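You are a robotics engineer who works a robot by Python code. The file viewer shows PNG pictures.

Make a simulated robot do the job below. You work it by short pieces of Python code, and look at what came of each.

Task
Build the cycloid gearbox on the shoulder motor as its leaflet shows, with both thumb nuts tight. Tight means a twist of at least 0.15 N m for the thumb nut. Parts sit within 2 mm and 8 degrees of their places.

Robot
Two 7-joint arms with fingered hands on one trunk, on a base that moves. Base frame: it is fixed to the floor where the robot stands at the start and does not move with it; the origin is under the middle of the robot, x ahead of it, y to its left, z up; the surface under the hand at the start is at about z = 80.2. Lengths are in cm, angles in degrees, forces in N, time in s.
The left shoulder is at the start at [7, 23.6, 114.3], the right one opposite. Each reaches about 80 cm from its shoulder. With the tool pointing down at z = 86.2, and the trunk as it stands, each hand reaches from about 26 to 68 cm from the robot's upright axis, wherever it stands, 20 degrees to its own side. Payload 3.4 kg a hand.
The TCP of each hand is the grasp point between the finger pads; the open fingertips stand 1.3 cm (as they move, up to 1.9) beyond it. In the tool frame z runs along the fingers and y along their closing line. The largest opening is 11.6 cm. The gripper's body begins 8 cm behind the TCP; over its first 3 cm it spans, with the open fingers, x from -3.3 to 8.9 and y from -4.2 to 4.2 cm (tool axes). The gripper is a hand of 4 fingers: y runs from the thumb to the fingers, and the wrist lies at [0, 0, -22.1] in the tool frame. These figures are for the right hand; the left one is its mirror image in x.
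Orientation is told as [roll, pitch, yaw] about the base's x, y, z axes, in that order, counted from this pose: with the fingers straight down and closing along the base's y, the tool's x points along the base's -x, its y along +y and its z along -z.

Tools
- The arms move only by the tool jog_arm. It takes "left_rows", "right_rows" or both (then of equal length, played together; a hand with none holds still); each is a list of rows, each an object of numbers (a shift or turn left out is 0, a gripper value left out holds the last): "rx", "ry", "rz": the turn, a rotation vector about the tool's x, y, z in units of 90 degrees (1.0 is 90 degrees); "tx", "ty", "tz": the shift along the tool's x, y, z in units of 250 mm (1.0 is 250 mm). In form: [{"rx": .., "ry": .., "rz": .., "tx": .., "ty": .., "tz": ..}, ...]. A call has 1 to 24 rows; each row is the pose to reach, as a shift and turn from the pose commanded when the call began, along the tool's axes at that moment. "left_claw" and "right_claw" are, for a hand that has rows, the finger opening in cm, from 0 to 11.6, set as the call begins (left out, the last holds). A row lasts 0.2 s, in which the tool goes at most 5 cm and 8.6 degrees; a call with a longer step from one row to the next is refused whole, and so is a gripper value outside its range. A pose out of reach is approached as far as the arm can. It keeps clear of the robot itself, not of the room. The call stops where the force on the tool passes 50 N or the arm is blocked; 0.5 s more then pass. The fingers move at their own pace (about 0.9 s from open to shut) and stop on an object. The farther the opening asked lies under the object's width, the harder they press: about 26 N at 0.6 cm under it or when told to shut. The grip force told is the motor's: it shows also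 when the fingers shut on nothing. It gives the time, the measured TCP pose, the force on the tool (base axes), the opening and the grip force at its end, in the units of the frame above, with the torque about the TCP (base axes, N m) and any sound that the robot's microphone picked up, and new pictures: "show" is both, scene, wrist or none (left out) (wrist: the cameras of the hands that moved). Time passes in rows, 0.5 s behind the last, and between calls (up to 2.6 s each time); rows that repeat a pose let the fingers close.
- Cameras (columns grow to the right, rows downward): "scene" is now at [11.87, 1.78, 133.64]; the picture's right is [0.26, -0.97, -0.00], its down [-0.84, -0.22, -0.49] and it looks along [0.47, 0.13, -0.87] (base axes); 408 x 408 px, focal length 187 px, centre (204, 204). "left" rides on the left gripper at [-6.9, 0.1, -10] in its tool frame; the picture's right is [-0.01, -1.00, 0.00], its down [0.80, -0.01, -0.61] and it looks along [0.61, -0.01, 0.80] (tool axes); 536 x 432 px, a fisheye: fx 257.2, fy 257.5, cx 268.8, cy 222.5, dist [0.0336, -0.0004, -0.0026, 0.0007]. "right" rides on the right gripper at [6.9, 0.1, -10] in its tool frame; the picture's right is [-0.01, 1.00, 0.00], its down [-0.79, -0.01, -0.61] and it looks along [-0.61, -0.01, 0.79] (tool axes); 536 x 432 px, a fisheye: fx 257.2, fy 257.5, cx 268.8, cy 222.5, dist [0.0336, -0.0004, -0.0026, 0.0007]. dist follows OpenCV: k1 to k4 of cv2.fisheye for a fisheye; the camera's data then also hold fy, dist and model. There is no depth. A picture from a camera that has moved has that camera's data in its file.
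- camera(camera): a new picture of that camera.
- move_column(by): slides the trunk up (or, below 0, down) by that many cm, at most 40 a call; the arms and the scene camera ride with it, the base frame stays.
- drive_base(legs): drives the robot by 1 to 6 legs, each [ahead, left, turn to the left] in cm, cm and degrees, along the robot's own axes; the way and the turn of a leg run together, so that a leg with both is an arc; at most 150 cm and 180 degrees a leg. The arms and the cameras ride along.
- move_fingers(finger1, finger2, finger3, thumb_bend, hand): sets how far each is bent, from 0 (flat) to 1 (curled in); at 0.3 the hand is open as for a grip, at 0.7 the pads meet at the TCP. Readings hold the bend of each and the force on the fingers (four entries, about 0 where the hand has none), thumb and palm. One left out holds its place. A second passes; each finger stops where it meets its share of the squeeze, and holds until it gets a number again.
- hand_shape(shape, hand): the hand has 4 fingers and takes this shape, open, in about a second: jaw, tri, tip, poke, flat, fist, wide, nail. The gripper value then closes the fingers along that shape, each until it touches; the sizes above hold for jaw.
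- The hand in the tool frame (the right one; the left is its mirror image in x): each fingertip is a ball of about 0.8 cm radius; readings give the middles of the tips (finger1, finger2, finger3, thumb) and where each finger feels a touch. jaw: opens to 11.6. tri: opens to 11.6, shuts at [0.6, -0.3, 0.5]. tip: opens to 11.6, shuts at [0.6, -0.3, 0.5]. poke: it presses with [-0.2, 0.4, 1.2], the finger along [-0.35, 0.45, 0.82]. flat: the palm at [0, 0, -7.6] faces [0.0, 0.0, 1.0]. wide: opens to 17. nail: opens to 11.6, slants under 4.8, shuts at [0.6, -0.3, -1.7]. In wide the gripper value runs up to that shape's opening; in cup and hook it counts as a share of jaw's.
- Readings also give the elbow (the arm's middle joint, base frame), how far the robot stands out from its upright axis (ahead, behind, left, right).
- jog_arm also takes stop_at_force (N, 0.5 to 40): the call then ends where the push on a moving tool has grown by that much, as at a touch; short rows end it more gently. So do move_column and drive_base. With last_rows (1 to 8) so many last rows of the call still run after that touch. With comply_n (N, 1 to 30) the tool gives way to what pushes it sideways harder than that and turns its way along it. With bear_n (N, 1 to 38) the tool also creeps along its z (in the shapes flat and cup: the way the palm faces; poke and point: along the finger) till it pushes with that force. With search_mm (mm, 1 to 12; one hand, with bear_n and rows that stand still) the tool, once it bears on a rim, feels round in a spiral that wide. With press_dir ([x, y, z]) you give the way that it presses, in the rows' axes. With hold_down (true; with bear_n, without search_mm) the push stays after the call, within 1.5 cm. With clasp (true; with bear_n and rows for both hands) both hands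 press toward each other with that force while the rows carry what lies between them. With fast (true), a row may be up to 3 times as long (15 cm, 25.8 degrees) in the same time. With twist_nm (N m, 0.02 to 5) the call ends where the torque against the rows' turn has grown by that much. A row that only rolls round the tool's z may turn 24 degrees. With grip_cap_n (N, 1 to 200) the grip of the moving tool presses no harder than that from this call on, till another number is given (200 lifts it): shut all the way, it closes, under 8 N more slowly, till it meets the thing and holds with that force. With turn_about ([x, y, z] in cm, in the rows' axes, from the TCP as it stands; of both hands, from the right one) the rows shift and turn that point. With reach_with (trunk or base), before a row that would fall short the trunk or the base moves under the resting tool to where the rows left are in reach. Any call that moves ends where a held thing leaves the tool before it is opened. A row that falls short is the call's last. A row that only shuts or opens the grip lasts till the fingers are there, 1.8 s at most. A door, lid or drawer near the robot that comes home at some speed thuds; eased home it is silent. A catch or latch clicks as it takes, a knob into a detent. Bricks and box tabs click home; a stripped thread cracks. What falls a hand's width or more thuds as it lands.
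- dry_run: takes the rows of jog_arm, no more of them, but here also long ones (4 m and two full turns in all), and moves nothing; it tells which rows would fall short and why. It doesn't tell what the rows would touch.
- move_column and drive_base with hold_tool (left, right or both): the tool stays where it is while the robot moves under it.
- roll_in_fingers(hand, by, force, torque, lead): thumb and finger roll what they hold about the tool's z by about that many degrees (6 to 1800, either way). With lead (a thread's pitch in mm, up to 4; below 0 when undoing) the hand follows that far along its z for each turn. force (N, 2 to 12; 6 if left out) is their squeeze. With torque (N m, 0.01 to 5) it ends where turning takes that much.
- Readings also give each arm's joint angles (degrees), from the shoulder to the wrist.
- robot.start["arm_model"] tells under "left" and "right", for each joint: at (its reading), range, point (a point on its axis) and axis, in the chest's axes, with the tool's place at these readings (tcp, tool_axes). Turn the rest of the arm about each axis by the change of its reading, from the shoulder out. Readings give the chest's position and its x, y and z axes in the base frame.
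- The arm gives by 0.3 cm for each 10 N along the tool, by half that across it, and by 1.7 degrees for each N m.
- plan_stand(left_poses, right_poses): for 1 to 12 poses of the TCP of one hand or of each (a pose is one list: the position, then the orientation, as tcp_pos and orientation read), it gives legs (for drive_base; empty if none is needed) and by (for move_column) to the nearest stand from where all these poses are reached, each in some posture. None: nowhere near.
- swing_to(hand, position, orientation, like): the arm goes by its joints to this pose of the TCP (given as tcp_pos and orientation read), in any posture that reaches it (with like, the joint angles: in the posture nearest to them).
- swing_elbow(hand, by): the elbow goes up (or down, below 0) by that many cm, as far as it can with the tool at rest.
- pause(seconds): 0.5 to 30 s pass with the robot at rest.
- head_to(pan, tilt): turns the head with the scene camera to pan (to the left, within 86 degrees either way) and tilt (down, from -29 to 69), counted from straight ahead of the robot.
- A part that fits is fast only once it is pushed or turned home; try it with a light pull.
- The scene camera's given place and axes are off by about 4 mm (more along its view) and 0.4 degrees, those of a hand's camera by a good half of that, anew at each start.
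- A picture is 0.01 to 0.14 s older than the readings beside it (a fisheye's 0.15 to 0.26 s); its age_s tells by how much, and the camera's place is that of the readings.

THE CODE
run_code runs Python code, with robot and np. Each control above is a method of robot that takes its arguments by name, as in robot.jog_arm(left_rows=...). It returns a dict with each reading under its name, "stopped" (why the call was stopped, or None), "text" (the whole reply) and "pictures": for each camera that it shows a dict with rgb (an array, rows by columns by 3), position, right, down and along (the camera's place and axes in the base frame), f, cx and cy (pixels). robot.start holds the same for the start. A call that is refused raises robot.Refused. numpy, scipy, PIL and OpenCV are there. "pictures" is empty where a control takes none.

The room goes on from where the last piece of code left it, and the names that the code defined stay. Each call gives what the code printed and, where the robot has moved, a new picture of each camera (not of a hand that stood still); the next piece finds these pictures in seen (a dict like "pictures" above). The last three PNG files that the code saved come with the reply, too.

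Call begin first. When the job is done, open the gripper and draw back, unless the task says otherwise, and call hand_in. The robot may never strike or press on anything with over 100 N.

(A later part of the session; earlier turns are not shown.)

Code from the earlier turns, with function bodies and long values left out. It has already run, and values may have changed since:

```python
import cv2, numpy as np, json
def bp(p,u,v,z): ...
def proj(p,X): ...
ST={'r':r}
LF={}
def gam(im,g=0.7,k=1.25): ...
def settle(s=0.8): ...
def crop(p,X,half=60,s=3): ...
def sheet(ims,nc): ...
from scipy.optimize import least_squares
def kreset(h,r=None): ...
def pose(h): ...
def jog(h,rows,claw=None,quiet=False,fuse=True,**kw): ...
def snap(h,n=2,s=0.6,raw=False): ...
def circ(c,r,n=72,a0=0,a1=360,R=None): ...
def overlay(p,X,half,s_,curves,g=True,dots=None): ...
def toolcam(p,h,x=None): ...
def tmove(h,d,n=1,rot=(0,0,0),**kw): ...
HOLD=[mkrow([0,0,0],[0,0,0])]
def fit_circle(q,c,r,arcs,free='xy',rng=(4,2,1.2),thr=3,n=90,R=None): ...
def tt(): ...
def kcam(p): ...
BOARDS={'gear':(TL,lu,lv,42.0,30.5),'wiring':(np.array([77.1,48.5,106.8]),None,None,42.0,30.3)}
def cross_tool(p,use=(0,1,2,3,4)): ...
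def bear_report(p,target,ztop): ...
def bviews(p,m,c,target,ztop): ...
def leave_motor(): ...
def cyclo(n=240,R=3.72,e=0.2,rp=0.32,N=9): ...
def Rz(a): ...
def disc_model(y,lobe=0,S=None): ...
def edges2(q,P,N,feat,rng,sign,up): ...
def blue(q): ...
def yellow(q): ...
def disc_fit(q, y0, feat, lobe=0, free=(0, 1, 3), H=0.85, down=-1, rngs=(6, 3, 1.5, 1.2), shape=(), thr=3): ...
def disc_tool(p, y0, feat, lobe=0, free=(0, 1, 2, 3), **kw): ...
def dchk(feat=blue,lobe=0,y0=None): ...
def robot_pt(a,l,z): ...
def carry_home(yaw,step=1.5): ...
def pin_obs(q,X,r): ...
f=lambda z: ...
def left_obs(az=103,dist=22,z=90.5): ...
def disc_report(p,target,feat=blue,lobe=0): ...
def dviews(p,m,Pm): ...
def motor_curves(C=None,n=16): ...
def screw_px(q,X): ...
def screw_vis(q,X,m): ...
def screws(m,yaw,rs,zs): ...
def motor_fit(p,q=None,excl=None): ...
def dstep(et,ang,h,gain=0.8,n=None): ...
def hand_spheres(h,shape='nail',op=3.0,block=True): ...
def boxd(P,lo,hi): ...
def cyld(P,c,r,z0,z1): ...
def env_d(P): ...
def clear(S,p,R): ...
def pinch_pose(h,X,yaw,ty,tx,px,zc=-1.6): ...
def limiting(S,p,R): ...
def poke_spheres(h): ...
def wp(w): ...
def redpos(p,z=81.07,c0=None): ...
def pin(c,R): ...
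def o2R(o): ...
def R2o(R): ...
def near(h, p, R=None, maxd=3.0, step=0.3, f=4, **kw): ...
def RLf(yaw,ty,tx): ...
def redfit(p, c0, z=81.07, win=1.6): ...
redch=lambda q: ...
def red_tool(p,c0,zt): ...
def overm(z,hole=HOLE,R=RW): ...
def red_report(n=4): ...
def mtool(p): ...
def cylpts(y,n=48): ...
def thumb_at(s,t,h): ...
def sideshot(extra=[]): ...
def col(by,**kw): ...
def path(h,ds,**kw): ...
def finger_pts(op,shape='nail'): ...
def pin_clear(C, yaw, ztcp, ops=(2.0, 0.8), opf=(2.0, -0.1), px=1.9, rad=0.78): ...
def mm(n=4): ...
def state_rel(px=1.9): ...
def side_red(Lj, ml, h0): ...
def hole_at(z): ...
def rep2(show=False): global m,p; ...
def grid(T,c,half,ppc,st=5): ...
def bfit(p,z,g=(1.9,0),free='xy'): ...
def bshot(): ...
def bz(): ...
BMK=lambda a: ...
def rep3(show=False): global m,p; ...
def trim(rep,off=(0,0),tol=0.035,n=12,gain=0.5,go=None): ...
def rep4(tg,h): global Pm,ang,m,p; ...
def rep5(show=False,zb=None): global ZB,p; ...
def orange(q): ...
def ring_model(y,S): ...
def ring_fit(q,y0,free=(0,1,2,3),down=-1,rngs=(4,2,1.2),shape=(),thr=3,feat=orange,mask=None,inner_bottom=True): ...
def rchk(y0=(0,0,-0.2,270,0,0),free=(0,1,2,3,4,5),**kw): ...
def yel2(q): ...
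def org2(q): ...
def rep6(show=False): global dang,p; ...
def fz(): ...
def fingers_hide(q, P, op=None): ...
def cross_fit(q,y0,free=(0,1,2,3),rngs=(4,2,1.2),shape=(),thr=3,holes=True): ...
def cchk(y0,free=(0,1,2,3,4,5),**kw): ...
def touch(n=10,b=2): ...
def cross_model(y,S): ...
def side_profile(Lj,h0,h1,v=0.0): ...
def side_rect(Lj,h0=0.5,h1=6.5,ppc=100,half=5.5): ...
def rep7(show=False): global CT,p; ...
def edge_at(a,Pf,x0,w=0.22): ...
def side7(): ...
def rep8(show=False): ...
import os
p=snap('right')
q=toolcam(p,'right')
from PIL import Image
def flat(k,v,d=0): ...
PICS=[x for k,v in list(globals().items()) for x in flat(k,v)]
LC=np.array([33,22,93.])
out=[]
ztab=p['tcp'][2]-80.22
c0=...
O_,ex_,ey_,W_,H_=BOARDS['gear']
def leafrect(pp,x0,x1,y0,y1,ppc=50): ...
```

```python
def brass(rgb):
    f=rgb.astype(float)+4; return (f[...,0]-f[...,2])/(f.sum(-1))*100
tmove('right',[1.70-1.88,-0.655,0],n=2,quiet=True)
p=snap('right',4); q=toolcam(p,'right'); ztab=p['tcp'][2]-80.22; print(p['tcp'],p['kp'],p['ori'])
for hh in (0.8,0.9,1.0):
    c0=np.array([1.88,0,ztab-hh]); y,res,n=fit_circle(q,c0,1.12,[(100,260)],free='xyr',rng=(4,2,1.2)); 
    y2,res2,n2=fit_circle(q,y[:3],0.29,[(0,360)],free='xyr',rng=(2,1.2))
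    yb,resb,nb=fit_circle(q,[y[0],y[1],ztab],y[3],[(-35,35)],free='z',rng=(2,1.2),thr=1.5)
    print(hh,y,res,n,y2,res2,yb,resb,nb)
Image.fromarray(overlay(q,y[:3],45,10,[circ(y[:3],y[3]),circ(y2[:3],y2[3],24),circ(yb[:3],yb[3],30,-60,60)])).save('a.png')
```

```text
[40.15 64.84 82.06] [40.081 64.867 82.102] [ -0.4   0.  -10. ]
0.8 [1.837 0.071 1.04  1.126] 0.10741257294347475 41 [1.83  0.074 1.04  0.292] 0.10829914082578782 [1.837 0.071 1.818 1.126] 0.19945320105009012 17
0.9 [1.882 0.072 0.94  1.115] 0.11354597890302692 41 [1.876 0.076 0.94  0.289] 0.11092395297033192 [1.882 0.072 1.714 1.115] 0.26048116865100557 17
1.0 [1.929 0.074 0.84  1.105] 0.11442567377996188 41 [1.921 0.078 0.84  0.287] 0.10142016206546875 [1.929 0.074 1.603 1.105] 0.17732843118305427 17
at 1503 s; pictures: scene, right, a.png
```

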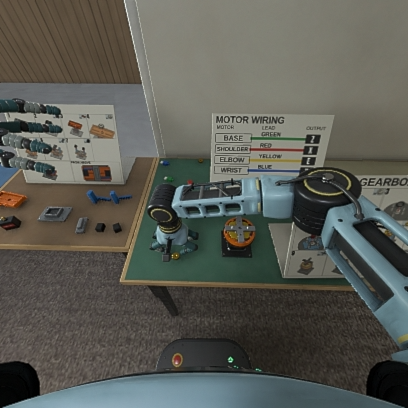

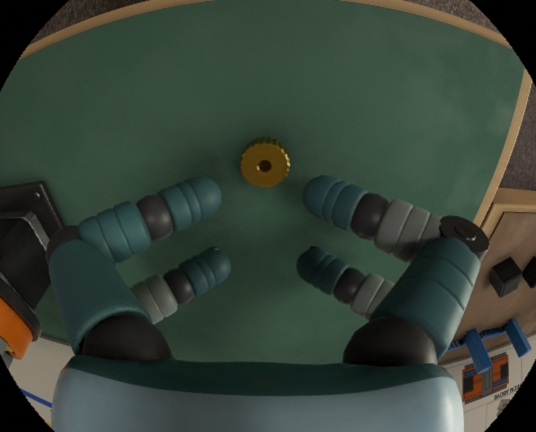

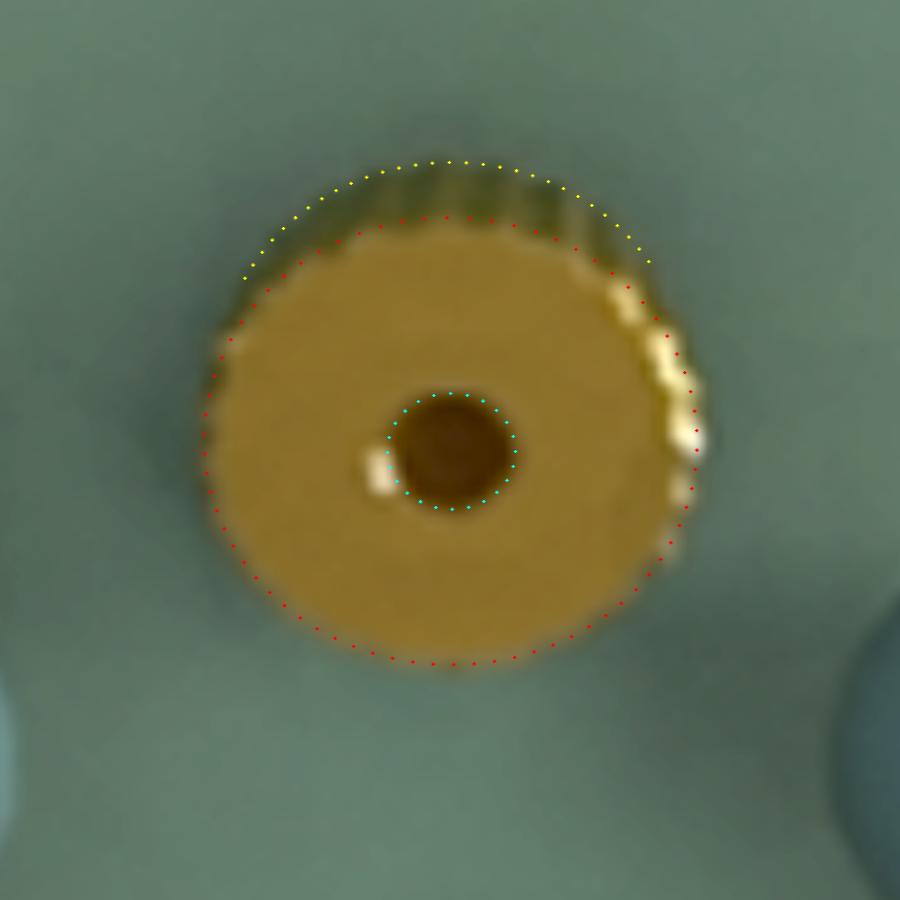

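```python
def nutchk(c,free='xy',arcs=[(120,240)],n=3,pr=True,rng=(4,2,1.2)):
    p=snap('right',n); q=toolcam(p,'right')
    y,res,k=fit_circle(q,c,1.112,arcs,free='xy',rng=rng)
    y2,res2,k2=fit_circle(q,y[:3],0.289,[(0,360)],free='xy',rng=(2,1.2))
    if pr: print('  nut',y[:3],round(res,2),k,'hole',y2[:2],round(res2,2),k2,'tcp',p['kp'],p['w'],ST['r']['right_finger forces'])
    return p,q,y,y2
col(-1.2)
p,q,y,y2=nutchk([1.88,0.07,pose('right')[0][2]-81.12])
assert np.hypot(y2[0]-1.88,y2[1])<0.25
tmove('right',[y2[0]-1.87,y2[1],0],quiet=True)
p,q,y,y2=nutchk([1.88,0.0,pose('right')[0][2]-81.12])
col(80.06-pose('right')[0][2])
p,q,y,y2=nutchk([1.88,0.0,pose('right')[0][2]-81.12]); print(fz(),p['tcp'])
Image.fromarray(overlay(q,y[:3],60,8,[circ(y[:3],y[3]),circ(y2[:3],y2[3],24)])).save('a.png')
```

```text
nut [ 1.896  0.051 -0.237] 0.11 31 hole [1.895 0.067] 0.11 90 tcp [40.068 64.828 80.883] 2.96 [0.1, 0.0, 0.0, 0.0, 0.1, 0.1]
  nut [ 1.912 -0.029 -0.24 ] 0.11 31 hole [ 1.904 -0.029] 0.2 89 tcp [40.083 64.906 80.88 ] 2.96 [0.0, 0.0, 0.0, 0.1, 0.0, 0.0]
  nut [ 1.834 -0.032 -1.045] 0.11 31 hole [ 1.84  -0.021] 0.29 81 tcp [40.081 64.911 80.075] 2.96 [0.0, 0.0, 0.0, 0.0, 0.1, 0.0]
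[-0.14  0.04 -0.05] [40.08 64.93 80.1 ]
at 1508 s; pictures: scene, right, left, a.png
```

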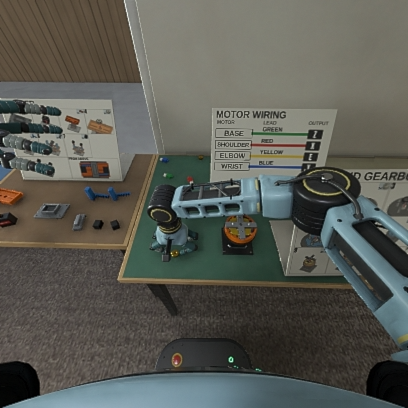

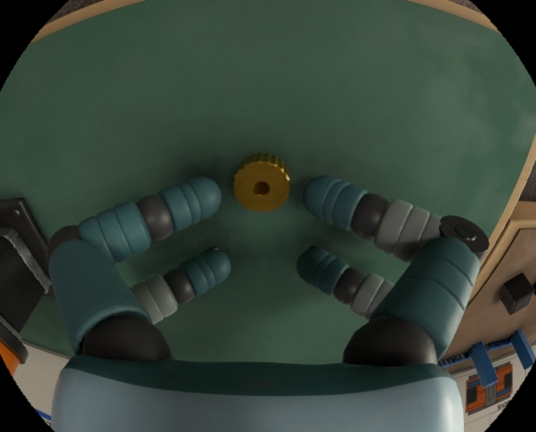

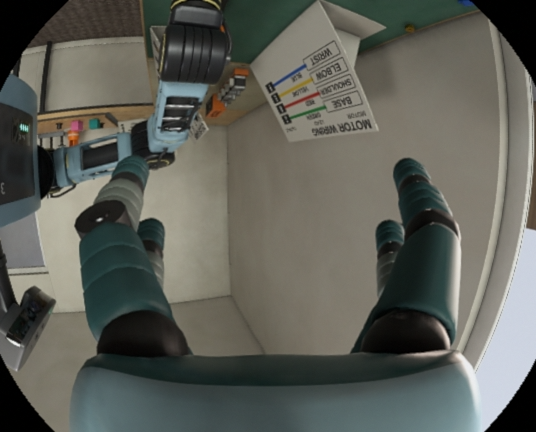

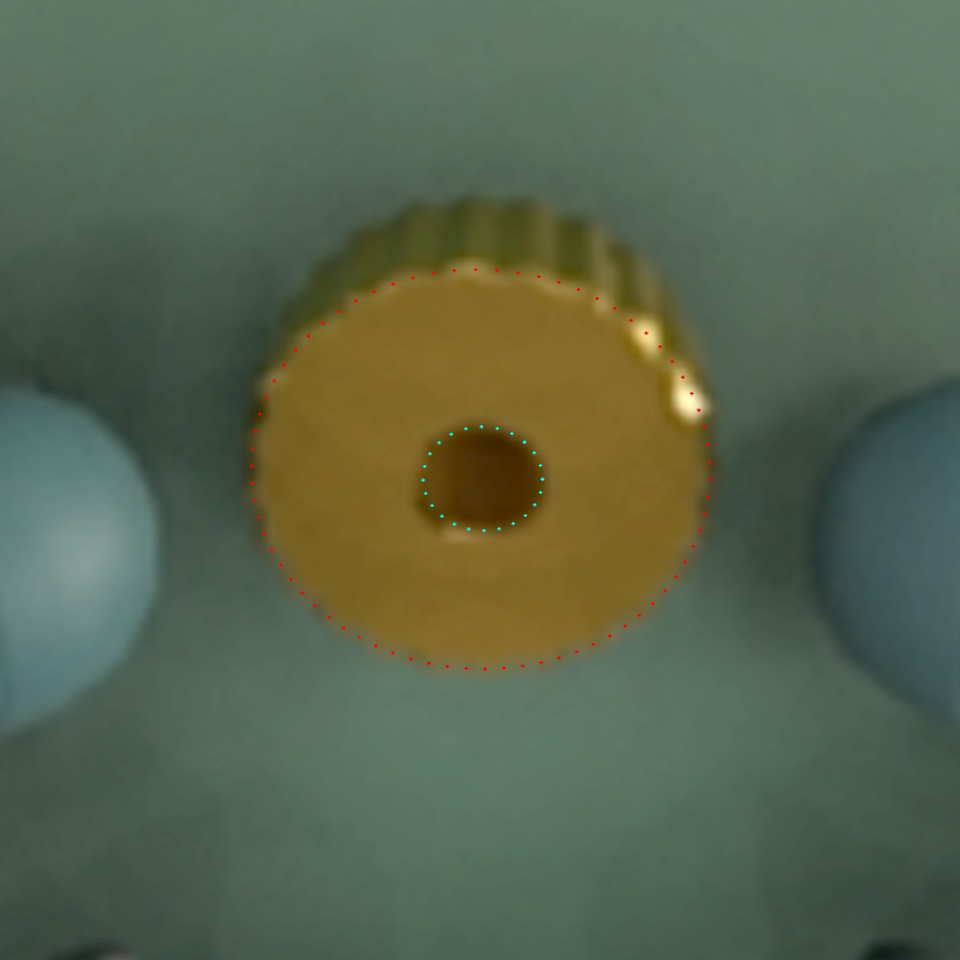

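```python
y3,res,k=fit_circle(q,y[:3],1.112,[(100,260),(-30,30)],free='xyz',rng=(2,1.2)); print(y3,res)
r=jog('right',HOLD*12,claw=0,grip_cap_n=3); tt()
p,q,y,y2=nutchk(y[:3])
col(0.3)
p,q,y,y2=nutchk(y[:3]); print(fz(),p['tips'])
Image.fromarray(overlay(q,y[:3],60,8,[circ(y[:3],y[3]),circ(y2[:3],y2[3],24)])).save('a.png')
```

```text
[ 1.875 -0.029 -1.096  1.112] 0.2165923084964946
t=1510.7 stop=None pos=[40.09, 64.94, 80.1] ori=[-0.4, -0.1, -10.0] F=[0.2, -0.6, 0.4] T=[-0.02, -0.02, -0.01] w=1.18 gf=3.0
    right_mean force : [0.16, 0.09, 0.19]
    right_touch : [[1.88, 1.07, -1.43], None, None, [1.91, -1.11, -1.48]]
    stops so far : 1, the hardest at 51 N
   1510.7 [1.8, 0.0, 0.1, 0.1, 1.6, 0.0] [[1.88, 1.07, -1.43], None, None, [1.91, -1.11, -1.48]] 1.18
  nut [ 1.845 -0.027 -1.045] 0.16 30 hole [ 1.844 -0.002] 0.13 83 tcp [40.083 64.916 80.079] 1.18 [1.8, 0.0, 0.0, 0.1, 1.5, 0.1]
  nut [ 1.995 -0.094 -1.045] 0.33 29 hole [ 1.941 -0.19 ] 0.37 69 tcp [40.088 64.906 80.386] 0.94 [0.9, 0.0, 0.1, 0.0, 1.6, 0.0]
[-0.12 -0.83  1.29] [[ 1.89  1.49 -1.84]
 [-1.95  0.66 -1.85]
 [-1.87 -0.61 -1.83]
 [ 1.96 -1.46 -1.82]]
at 1514 s; pictures: scene, right, left, a.png
```

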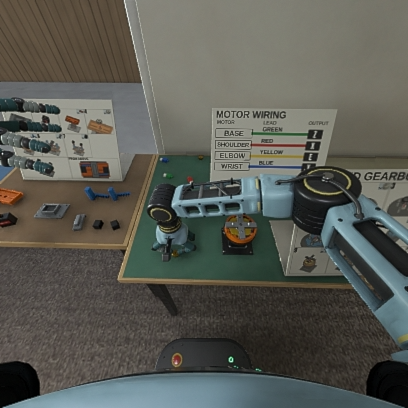

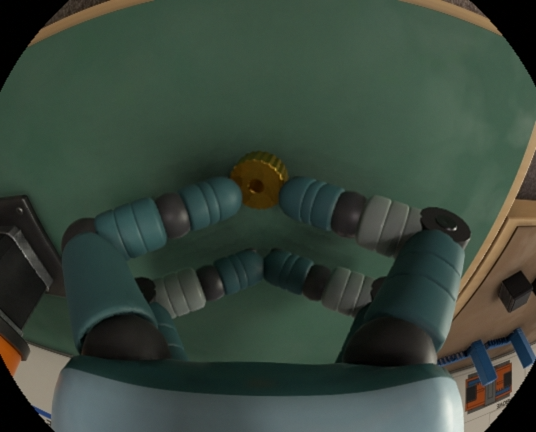

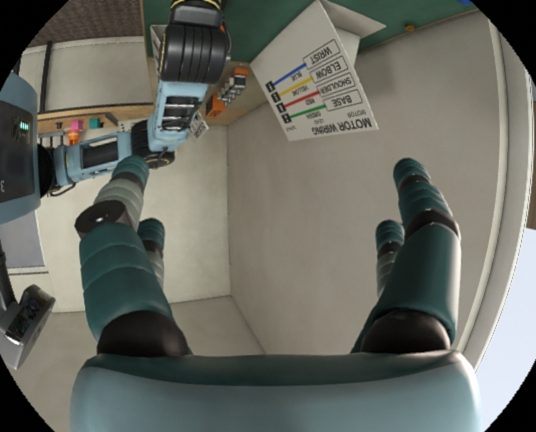

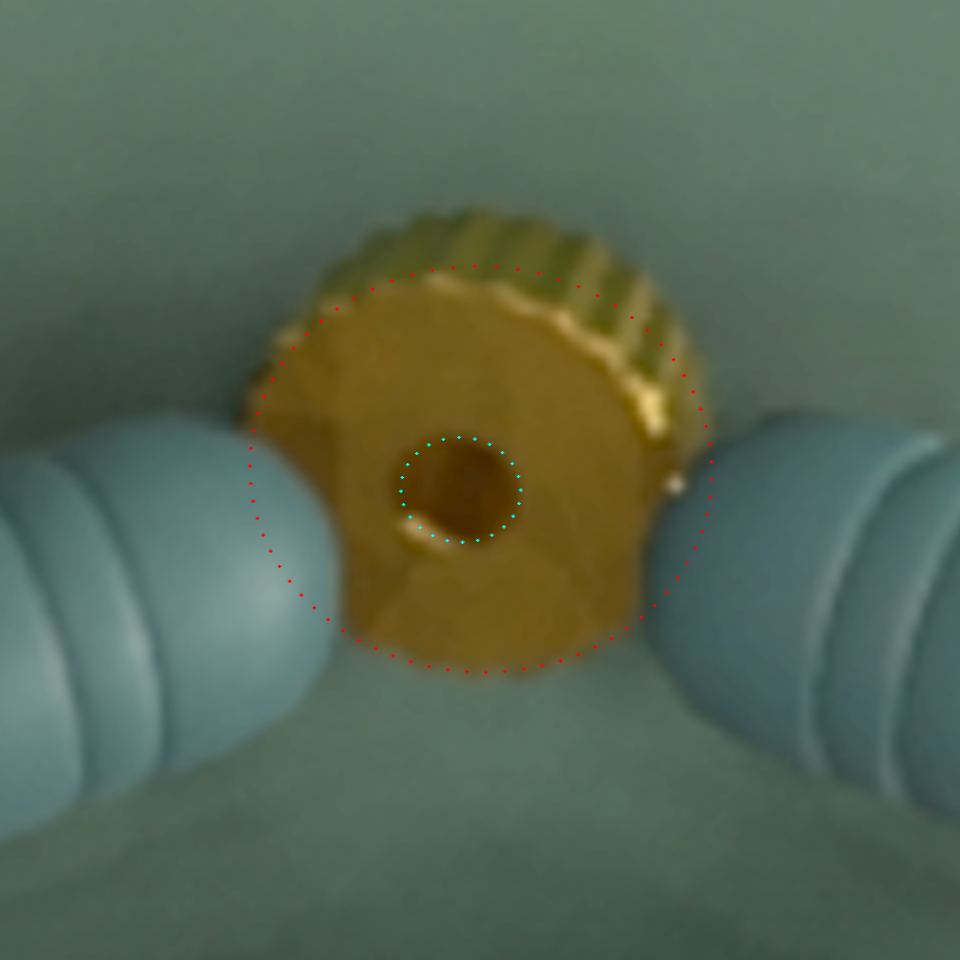

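```python
print(ST['r']['right_touch'])
col(-0.2); tt()
r=jog('right',HOLD*8,claw=3.0,quiet=True); tt()
p,q,y,y2=nutchk([1.9,0,-1.0])
y3,res,k=fit_circle(q,y[:3],1.112,[(100,260),(-30,30)],free='xyz',rng=(2,1.2)); print(y3,res,p['tcp'])
pA=p
Image.fromarray(overlay(q,y[:3],60,8,[circ(y[:3],y[3]),circ(y2[:3],y2[3],24)])).save('a.png')
```

```text
[[1.96, 0.77, -1.54], None, None, [1.94, -1.21, -1.04]]
   1514.5 [2.1, 0.0, 0.0, 0.0, 4.5, 0.0] [[1.89, 0.77, -1.54], None, None, [1.91, -1.23, -0.93]] 0.94
   1517.5 [0.0, 0.0, 0.0, 0.0, 0.0, 0.1] None 3.05
  nut [ 1.982  0.045 -1.   ] 0.2 31 hole [1.962 0.044] 0.23 88 tcp [40.096 64.893 80.238] 3.05 [0.0, 0.1, 0.0, 0.0, 0.1, 0.1]
[ 1.899  0.052 -0.881  1.112] 0.28541132235430733 [40.11 64.87 80.38]
at 1518 s; pictures: scene, right, a.png
```

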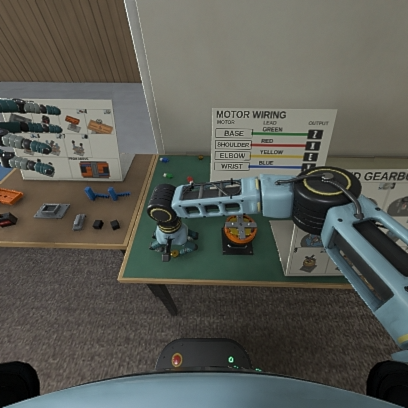

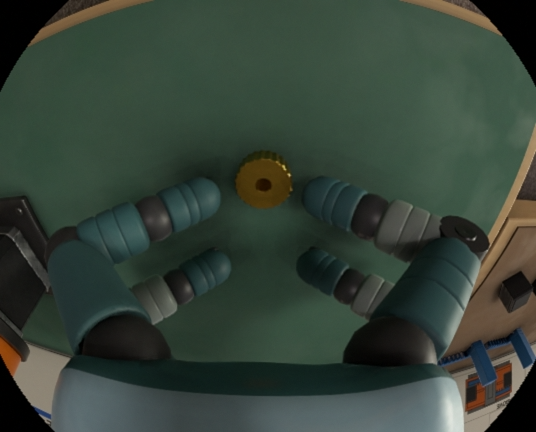

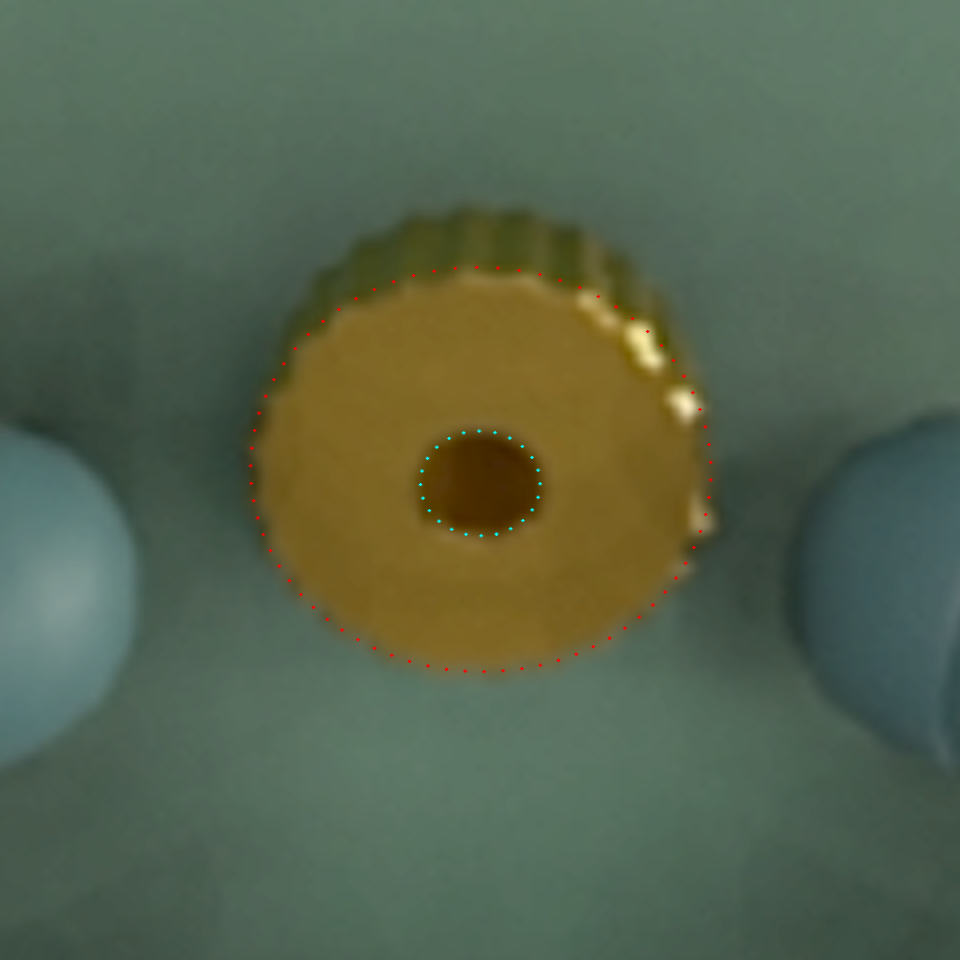

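```python
print([settle(0.5)['right_tcp_pos'] for i in range(1)],pose('right')[0])
r=jog('right',HOLD*12,claw=0,grip_cap_n=3,quiet=True); tt()
for i in range(3):
    r=jog('right',HOLD*2,quiet=True); tt(); print(r['right_tcp_pos'],r['right_fingertips'],r['right_mean force'])
p,q,y,y2=nutchk([1.9,0,-0.88])
Image.fromarray(overlay(q,y[:3],60,8,[circ(y[:3],y[3]),circ(y2[:3],y2[3],24)])).save('a.png')
```

```text
[[40.11, 64.87, 80.38]] [40.096 64.893 80.238]
   1521.8 [2.1, 0.1, 0.1, 0.0, 2.0, 0.1] [[1.98, 1.05, -1.2], None, None, [1.9, -1.02, -1.16]] 0.82
   1522.3 [2.1, 0.0, 0.1, 0.0, 2.1, 0.1] [[1.9, 1.2, -1.13], None, None, [1.88, -1.02, -1.04]] 0.82
[40.1, 64.87, 80.47] [[1.94, 1.45, -1.87], [-1.88, 0.71, -1.82], [-1.92, -0.62, -1.85], [1.95, -1.41, -1.8]] [0.1, -0.13, 1.88]
   1522.8 [2.2, 0.0, 0.0, 0.0, 2.2, 0.1] [[1.84, 1.18, -1.18], None, None, [1.87, -0.96, -1.23]] 0.82
[40.1, 64.87, 80.47] [[1.94, 1.45, -1.87], [-1.88, 0.71, -1.82], [-1.92, -0.62, -1.85], [1.95, -1.41, -1.8]] [0.32, 0.38, 2.74]
   1523.3 [2.2, 0.0, 0.1, 0.0, 2.1, 0.1] [[1.91, 1.1, -1.17], None, None, [1.89, -1.01, -1.15]] 0.82
[40.1, 64.87, 80.47] [[1.94, 1.45, -1.87], [-1.88, 0.71, -1.82], [-1.92, -0.62, -1.85], [1.95, -1.41, -1.8]] [-0.1, 0.26, 3.19]
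  nut [ 1.969  0.008 -0.88 ] 0.24 26 hole [1.947 0.028] 0.23 83 tcp [40.098 64.881 80.354] 0.82 [2.1, 0.0, 0.0, 0.0, 2.2, 0.0]
at 1524 s; pictures: scene, right, a.png
```

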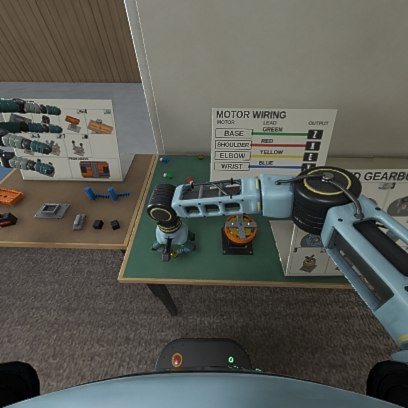

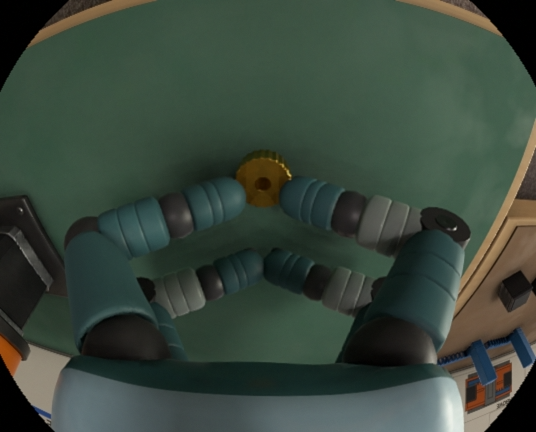

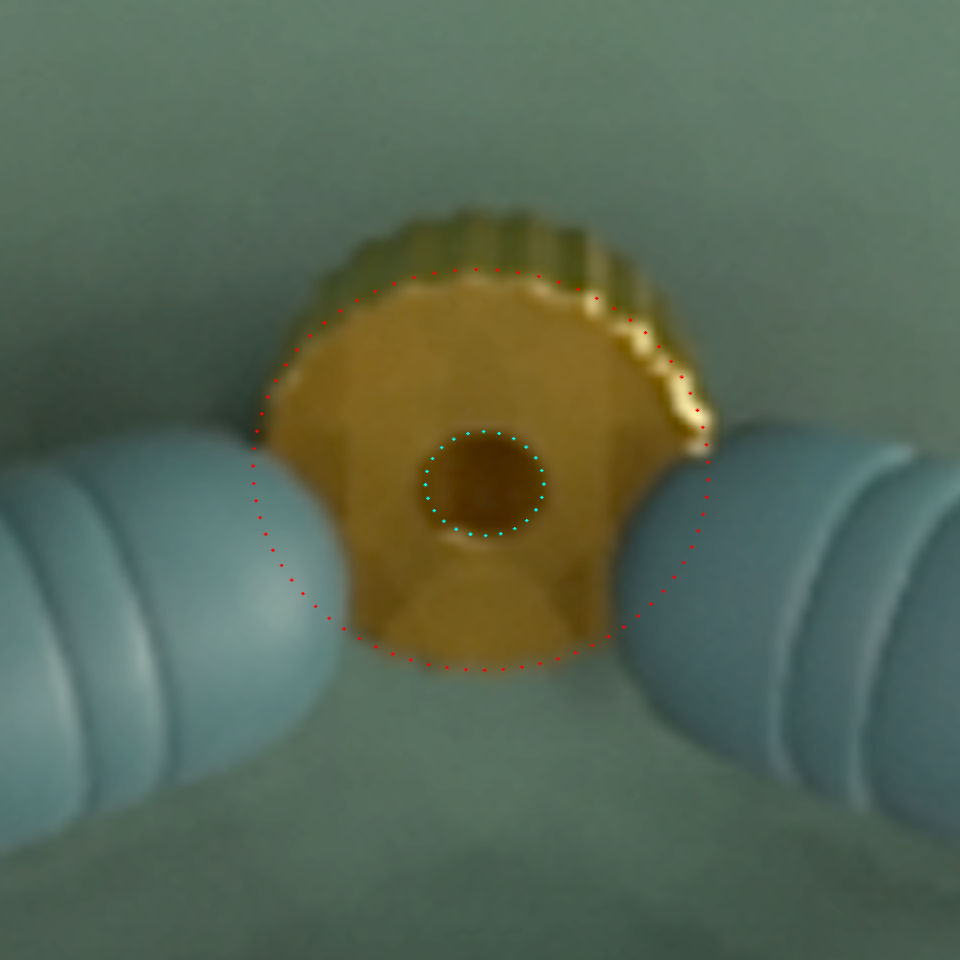

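```python
r=jog('right',HOLD*8,claw=4.0,quiet=True); tt()
col(2.6); kreset('right')
P0n,R0n=pose('right'); print(P0n)
views=[]
def look():
    p=snap('right',3); k=kcam(p); views.append((p,k)); return p,k
look()
for d in [(0,6,0),(0,-12,0),(-6,6,0),(6,0,0)]:
    tmove('right',d,n=6,quiet=True); look()
NB=P0n+R0n@np.array([2.0,0,0]); NB[2]=81.5
Image.fromarray(sheet([gam(crop(k,NB,35,6)) for p,k in views],3)).save('a.png')
```

```text
1526.3 [0.0, 0.0, 0.0, 0.0, 0.0, 0.0] None 3.98
[40.14 64.84 82.83]
at 1537 s; pictures: scene, right, left, a.png
```

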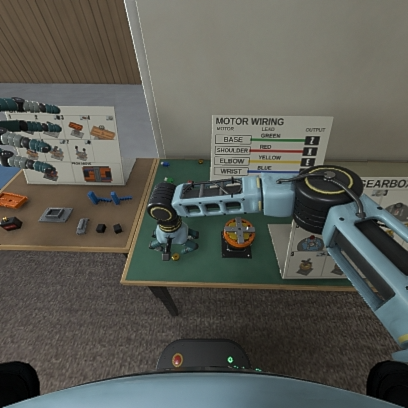

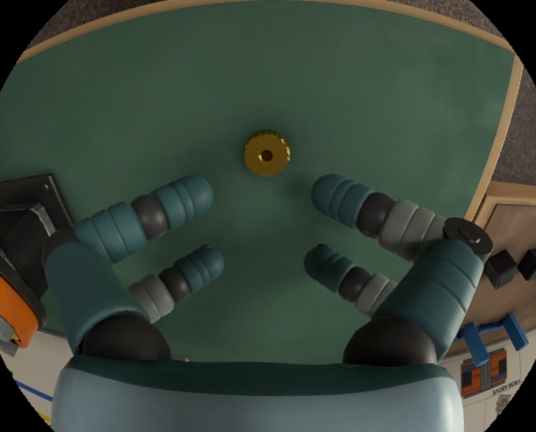

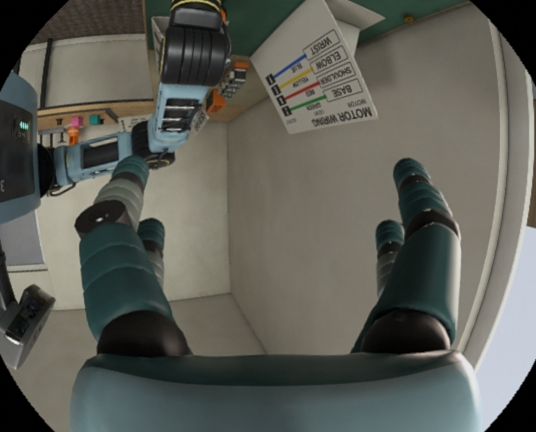

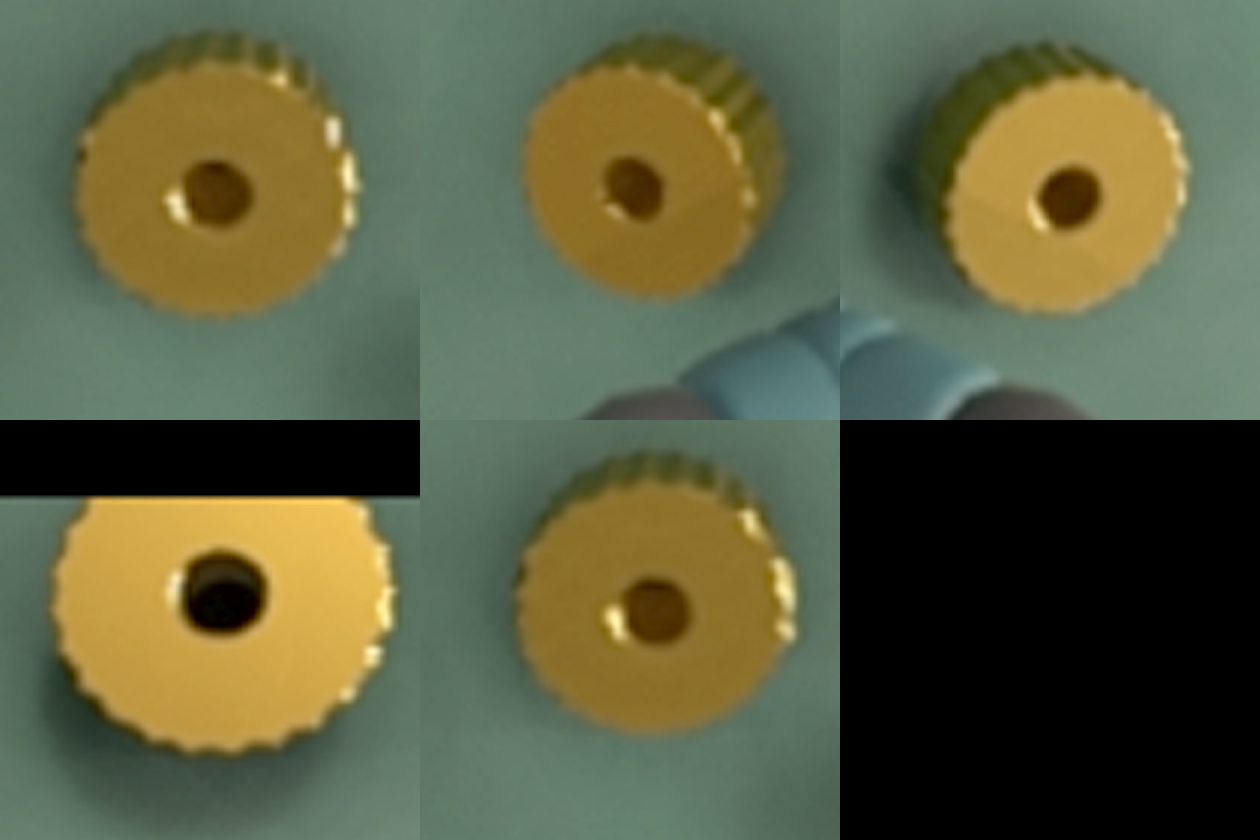

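```python
uvs=[]
for p,k in views:
    y2,res2,k2=fit_circle(k,NB,0.28,[(0,360)],free='xy',rng=(4,2,1.2)); uvs.append(proj(k,y2[:3])); print(y2,res2)
s=least_squares(lambda X:np.concatenate([proj(k,X)-uv for (p,k),uv in zip(views,uvs)]),NB); print(s.x,np.round(s.fun,1))
NB=s.x
for p,k in views[:3]:
    t=toolcam(p,'right'); c=p['kR'].T@(NB-p['kp']); y,res,n=fit_circle(t,c,1.07,[(110,250)],free='xyr',rng=(3,1.5)); y2,r2,n2=fit_circle(t,c,0.28,[(0,360)],free='xyr',rng=(3,1.5)); print(y,res,y2)
ims=[]
for nm in ['Lj','L2','Li','SV']:
    pp=globals()[nm]; print(nm,pp['position'])
pl=snap('left',4)
N2=np.array([84.9,50.8,81.0])
ims=[gam(crop(pl,N2,20,12))]
Image.fromarray(sheet(ims,1)).save('a.png')
```

```text
[38.048 65.266 81.5    0.28 ] 0.11352912187176104
[37.991 65.313 81.5    0.28 ] 0.1496775639679202
[38.078 65.365 81.5    0.28 ] 0.1911208866488635
[38.116 65.288 81.5    0.28 ] 0.22846092871577864
[38.055 65.413 81.5    0.28 ] 0.15429598620200885
[38.067 65.322 81.48 ] [ 1.3 -0.   0.9  1.1 -0.9 -0.3  0.6 -1.3 -1.9  0.4]
[2.171 0.055 1.349 1.099] 0.10742802530534551 [2.125 0.061 1.349 0.278]
[ 2.232 -5.997  1.444  1.098] 0.10887516972648559 [ 2.178 -6.018  1.444  0.281]
[2.126 6.082 1.374 1.092] 0.16436418405204078 [2.104 6.077 1.374 0.288]
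Lj [43.552 66.29  91.231]
L2 [34.979 67.116 91.002]
Li [35.273 66.079 90.461]
SV [35.562 65.317 90.01 ]
at 1537 s; pictures: scene, a.png
```

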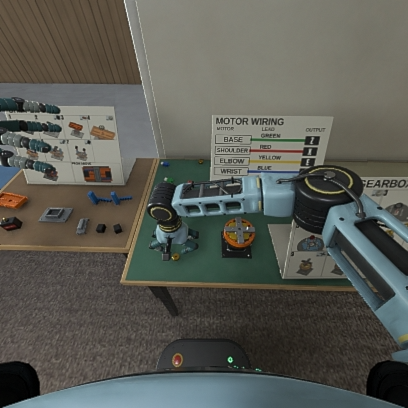

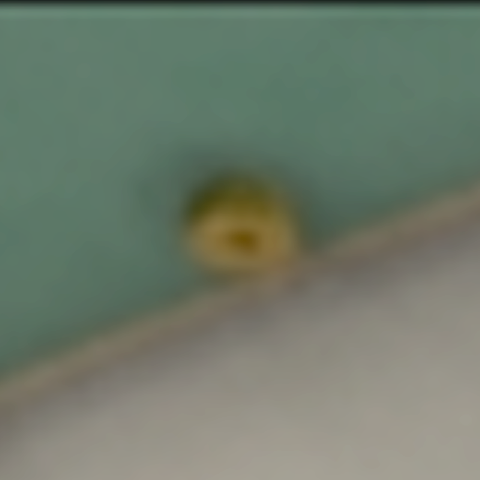

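```python
ZN=81.48; RN=1.075
def nutchk(c,arcs=[(125,235)],n=3,pr=True,rng=(4,2,1.2)):
    p=snap('right',n); q=toolcam(p,'right')
    y,res,k=fit_circle(q,c,RN,arcs,free='xy',rng=rng)
    y2,res2,k2=fit_circle(q,y[:3],0.28,[(0,360)],free='xy',rng=(2,1.2))
    y3,res3,k3=fit_circle(q,y2[:3],RN,arcs+[(-40,40)],free='xyz',rng=(2,1.2))
    if pr: print('  nut',y[:3],round(res,2),'hole',y2[:2],round(res2,2),'xyz',y3[:3],round(res3,2),'tcp',p['tcp'],p['w'],ST['r']['right_finger forces'],ST['r'].get('right_touch'))
    return p,q,y,y2
def nutim(q,y,y2): return overlay(q,y[:3],50,6,[circ(y[:3],y[3]),circ(y2[:3],y2[3],24)])
p,q,y,y2=nutchk([2.1,0.0,pose('right')[0][2]-ZN])
assert np.hypot(y2[0]-1.9,y2[1])<0.5
tmove('right',[y2[0]-1.9,y2[1],0],quiet=True,claw=3.0)
col(80.9-pose('right')[0][2])
for i in range(3):
    p,q,y,y2=nutchk([1.9,0.0,pose('right')[0][2]-ZN])
    if np.hypot(y2[0]-1.9,y2[1])<0.04: break
    assert np.hypot(y2[0]-1.9,y2[1])<0.3
    tmove('right',[0.7*(y2[0]-1.9),0.7*y2[1],0],quiet=True)
col(80.47-pose('right')[0][2])
p,q,y,y2=nutchk([1.9,0.0,pose('right')[0][2]-ZN]); print(pose('right')[0])
Image.fromarray(nutim(q,y,y2)).save('a.png')
for k,v in PICS:
    if 'tips' in v and v.get('hand')=='right' and v['tips'][0][2]<-1.2 and v['w']<2.6: print(k,v['w'],v['tips'][[0,3]].tolist(),np.round(v['tcp'],2))
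```

```text
nut [2.205 0.151 1.424] 0.19 hole [2.184 0.159] 0.11 xyz [2.099 0.146 1.629] 0.2 tcp [40.14 64.85 82.95] 3.98 [0.0, 0.0, 0.0, 0.0, 0.0, 0.0] None
  nut [ 1.992 -0.109 -0.584] 0.19 hole [ 1.966 -0.094] 0.15 xyz [ 1.891 -0.108 -0.43 ] 0.21 tcp [39.92 65.14 80.86] 2.88 [0.0, 0.0, 0.1, 0.0, 0.0, 0.0] None
  nut [ 1.922 -0.089 -0.593] 0.12 hole [ 1.912 -0.078] 0.17 xyz [ 1.877 -0.089 -0.525] 0.15 tcp [39.93 65.08 80.84] 2.88 [0.0, 0.1, 0.1, 0.0, 0.0, 0.1] None
  nut [ 1.922 -0.088 -0.602] 0.11 hole [ 1.912 -0.079] 0.17 xyz [ 1.886 -0.089 -0.548] 0.15 tcp [39.93 65.08 80.84] 2.88 [0.1, 0.1, 0.0, 0.1, 0.1, 0.1] None
  nut [ 1.923  0.042 -0.985] 0.11 hole [1.897 0.043] 0.19 xyz [ 1.826  0.044 -0.848] 0.19 tcp [39.77 65.1  80.62] 2.88 [0.1, 0.0, 0.0, 0.1, 0.1, 0.0] None
[39.852 64.994 80.495]
WB 1.24 [[1.88, 1.42, -1.78], [1.95, -1.44, -1.79]] [ 40.12 -25.06  79.38]
WC1 1.15 [[1.88, 1.46, -1.67], [1.94, -1.47, -1.63]] [ 39.96 -25.21  81.49]
WC2 1.2 [[1.93, 1.4, -1.68], [1.94, -1.44, -1.72]] [ 40.12 -24.99  92.46]
V0 1.2 [[1.93, 1.4, -1.68], [1.94, -1.44, -1.72]] [ 40.11 -24.98  92.46]
G2 2.51 [[1.92, 2.06, -1.67], [1.85, -2.07, -1.74]] [41.72 57.29 79.54]
Wg 0.88 [[1.99, 1.65, -1.69], [1.89, -1.37, -1.75]] [49.05 55.14 79.77]
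Wh 0.88 [[1.99, 1.65, -1.69], [1.89, -1.37, -1.75]] [41.01 44.15 90.46]
Wi 0.88 [[1.99, 1.65, -1.69], [1.89, -1.37, -1.75]] [41.   44.11 90.46]
Wj 2.33 [[1.97, 2.01, -1.67], [1.86, -1.97, -1.71]] [40.96 43.78 86.64]
Bh 1.64 [[1.77, 1.98, -1.78], [1.91, -1.96, -1.73]] [41.08 43.84 90.56]
qW 0.0 [[1.91, 1.26, -2.1], [0.07, 0.1, 0.6]] [40.86 43.78 93.63]
at 1544 s; pictures: scene, right, left, a.png
```

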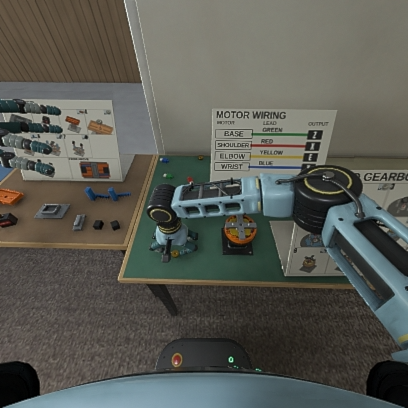

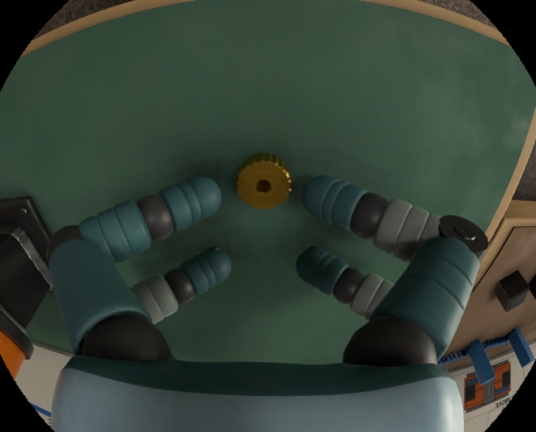

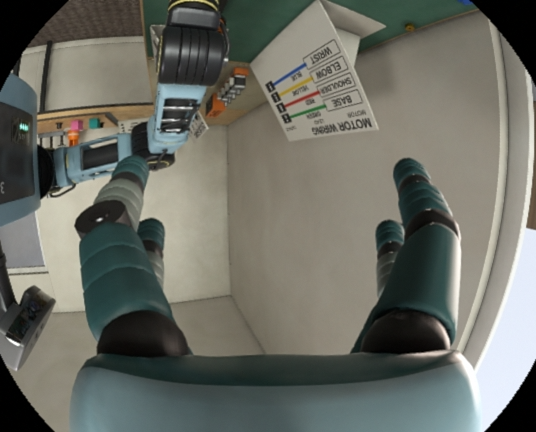

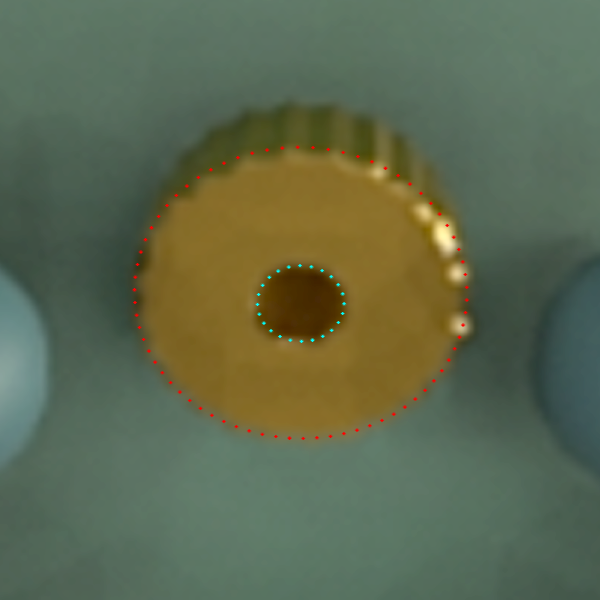

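```python
r=jog('right',HOLD*12,claw=0,grip_cap_n=3,quiet=True); tt()
for i in range(2):
    r=jog('right',HOLD*3,quiet=True); tt(); print(r['right_tcp_pos'],r['right_fingertips'],r['right_mean force'])
p,q,y,y2=nutchk([1.9,0,-0.985]); ims=[nutim(q,y,y2)]
col(0.2)
p,q,y,y2=nutchk([1.9,0,-0.985]); ims.append(nutim(q,y,y2)); print(fz(),p['tips'])
Image.fromarray(sheet(ims,2)).save('a.png')
```

```text
1547.5 [4.3, 0.0, 0.0, 0.1, 4.4, 0.1] [[2.13, 1.21, -0.86], None, None, [1.61, -1.02, -0.82]] 0.58
   1548.2 [4.2, 0.0, 0.0, 0.1, 4.4, 0.0] [[2.08, 1.23, -0.81], None, None, [1.55, -1.02, -0.76]] 0.58
[39.77, 65.1, 80.64] [[1.93, 1.36, -1.77], [-1.87, 0.72, -1.85], [-1.88, -0.69, -1.84], [1.87, -1.17, -1.69]] [0.01, -0.46, 0.59]
   1548.9 [4.2, 0.1, 0.0, 0.0, 4.3, 0.0] [[2.09, 1.22, -0.85], None, None, [1.58, -0.98, -0.82]] 0.58
[39.77, 65.1, 80.64] [[1.93, 1.36, -1.77], [-1.87, 0.72, -1.85], [-1.88, -0.69, -1.84], [1.87, -1.17, -1.69]] [0.29, 0.17, 0.65]
  nut [ 1.933  0.073 -0.985] 0.13 hole [1.904 0.103] 0.2 xyz [ 1.833  0.084 -0.838] 0.2 tcp [39.77 65.1  80.64] 0.58 [4.2, 0.0, 0.1, 0.0, 4.3, 0.0] [[2.12, 1.18, -0.77], None, None, [1.55, -1.08, -0.76]]
  nut [ 1.933  0.077 -0.985] 0.15 hole [1.908 0.106] 0.16 xyz [ 1.844  0.093 -0.854] 0.25 tcp [39.84 65.   80.63] 0.58 [4.1, 0.0, 0.0, 0.0, 4.0, 0.0] [[2.11, 1.23, -0.77], None, None, [1.65, -0.97, -0.81]]
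[ 0.24 -0.16  0.09] [[ 1.93  1.36 -1.77]
 [-1.87  0.72 -1.85]
 [-1.88 -0.69 -1.84]
 [ 1.87 -1.17 -1.69]]
at 1552 s; pictures: scene, right, a.png
```

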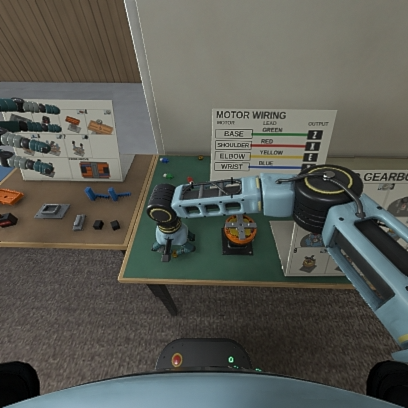

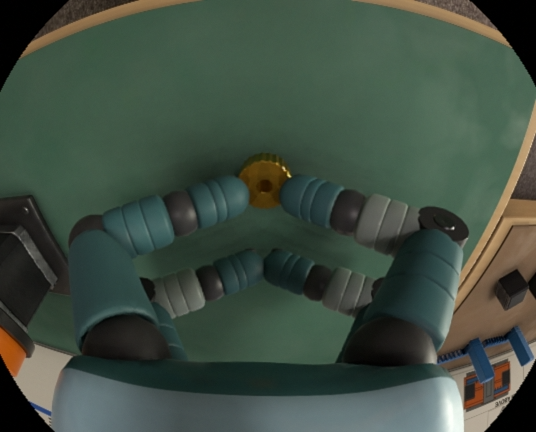

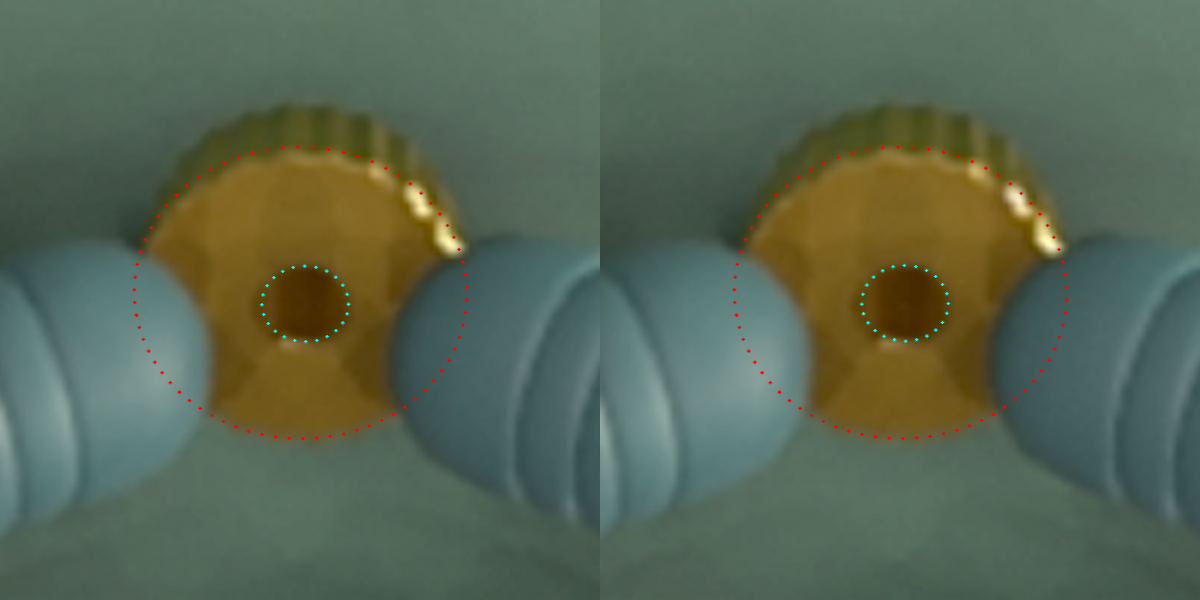

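```python
ims=[]
for d in(0.3,0.5):
    col(d); p,q,y,y2=nutchk([1.9,0.1,-0.985]); ims.append(nutim(q,y,y2))
settle(6); p,q,y,y2=nutchk([1.9,0.1,-0.985]); ims.append(nutim(q,y,y2))
print(fz(),p['tips'])
Image.fromarray(sheet(ims,3)).save('a.png')
```

```text
nut [ 1.937  0.082 -0.985] 0.17 hole [1.908 0.109] 0.11 xyz [ 1.837  0.096 -0.835] 0.29 tcp [39.92 65.01 81.  ] 0.58 [4.1, 0.0, 0.0, 0.0, 3.8, 0.0] [[2.15, 1.21, -0.8], None, None, [1.6, -0.95, -0.77]]
  nut [ 1.936  0.088 -0.985] 0.19 hole [1.908 0.105] 0.16 xyz [ 1.849  0.092 -0.856] 0.27 tcp [39.82 65.07 81.43] 0.58 [4.0, 0.0, 0.0, 0.0, 3.9, 0.0] [[2.13, 1.16, -0.82], None, None, [1.63, -1.04, -0.86]]
  nut [ 1.957  0.086 -0.985] 0.21 hole [1.913 0.137] 0.11 xyz [ 1.828  0.11  -0.797] 0.3 tcp [39.82 65.07 81.43] 0.56 [4.2, 0.0, 0.0, 0.0, 4.2, 0.2] [[2.13, 1.17, -0.86], None, None, [1.62, -0.99, -0.77]]
[-0.05  0.14 -0.3 ] [[ 1.94  1.41 -1.65]
 [-1.87  0.72 -1.85]
 [-1.88 -0.69 -1.84]
 [ 1.87 -1.17 -1.69]]
at 1562 s; pictures: scene, right, left, a.png
```

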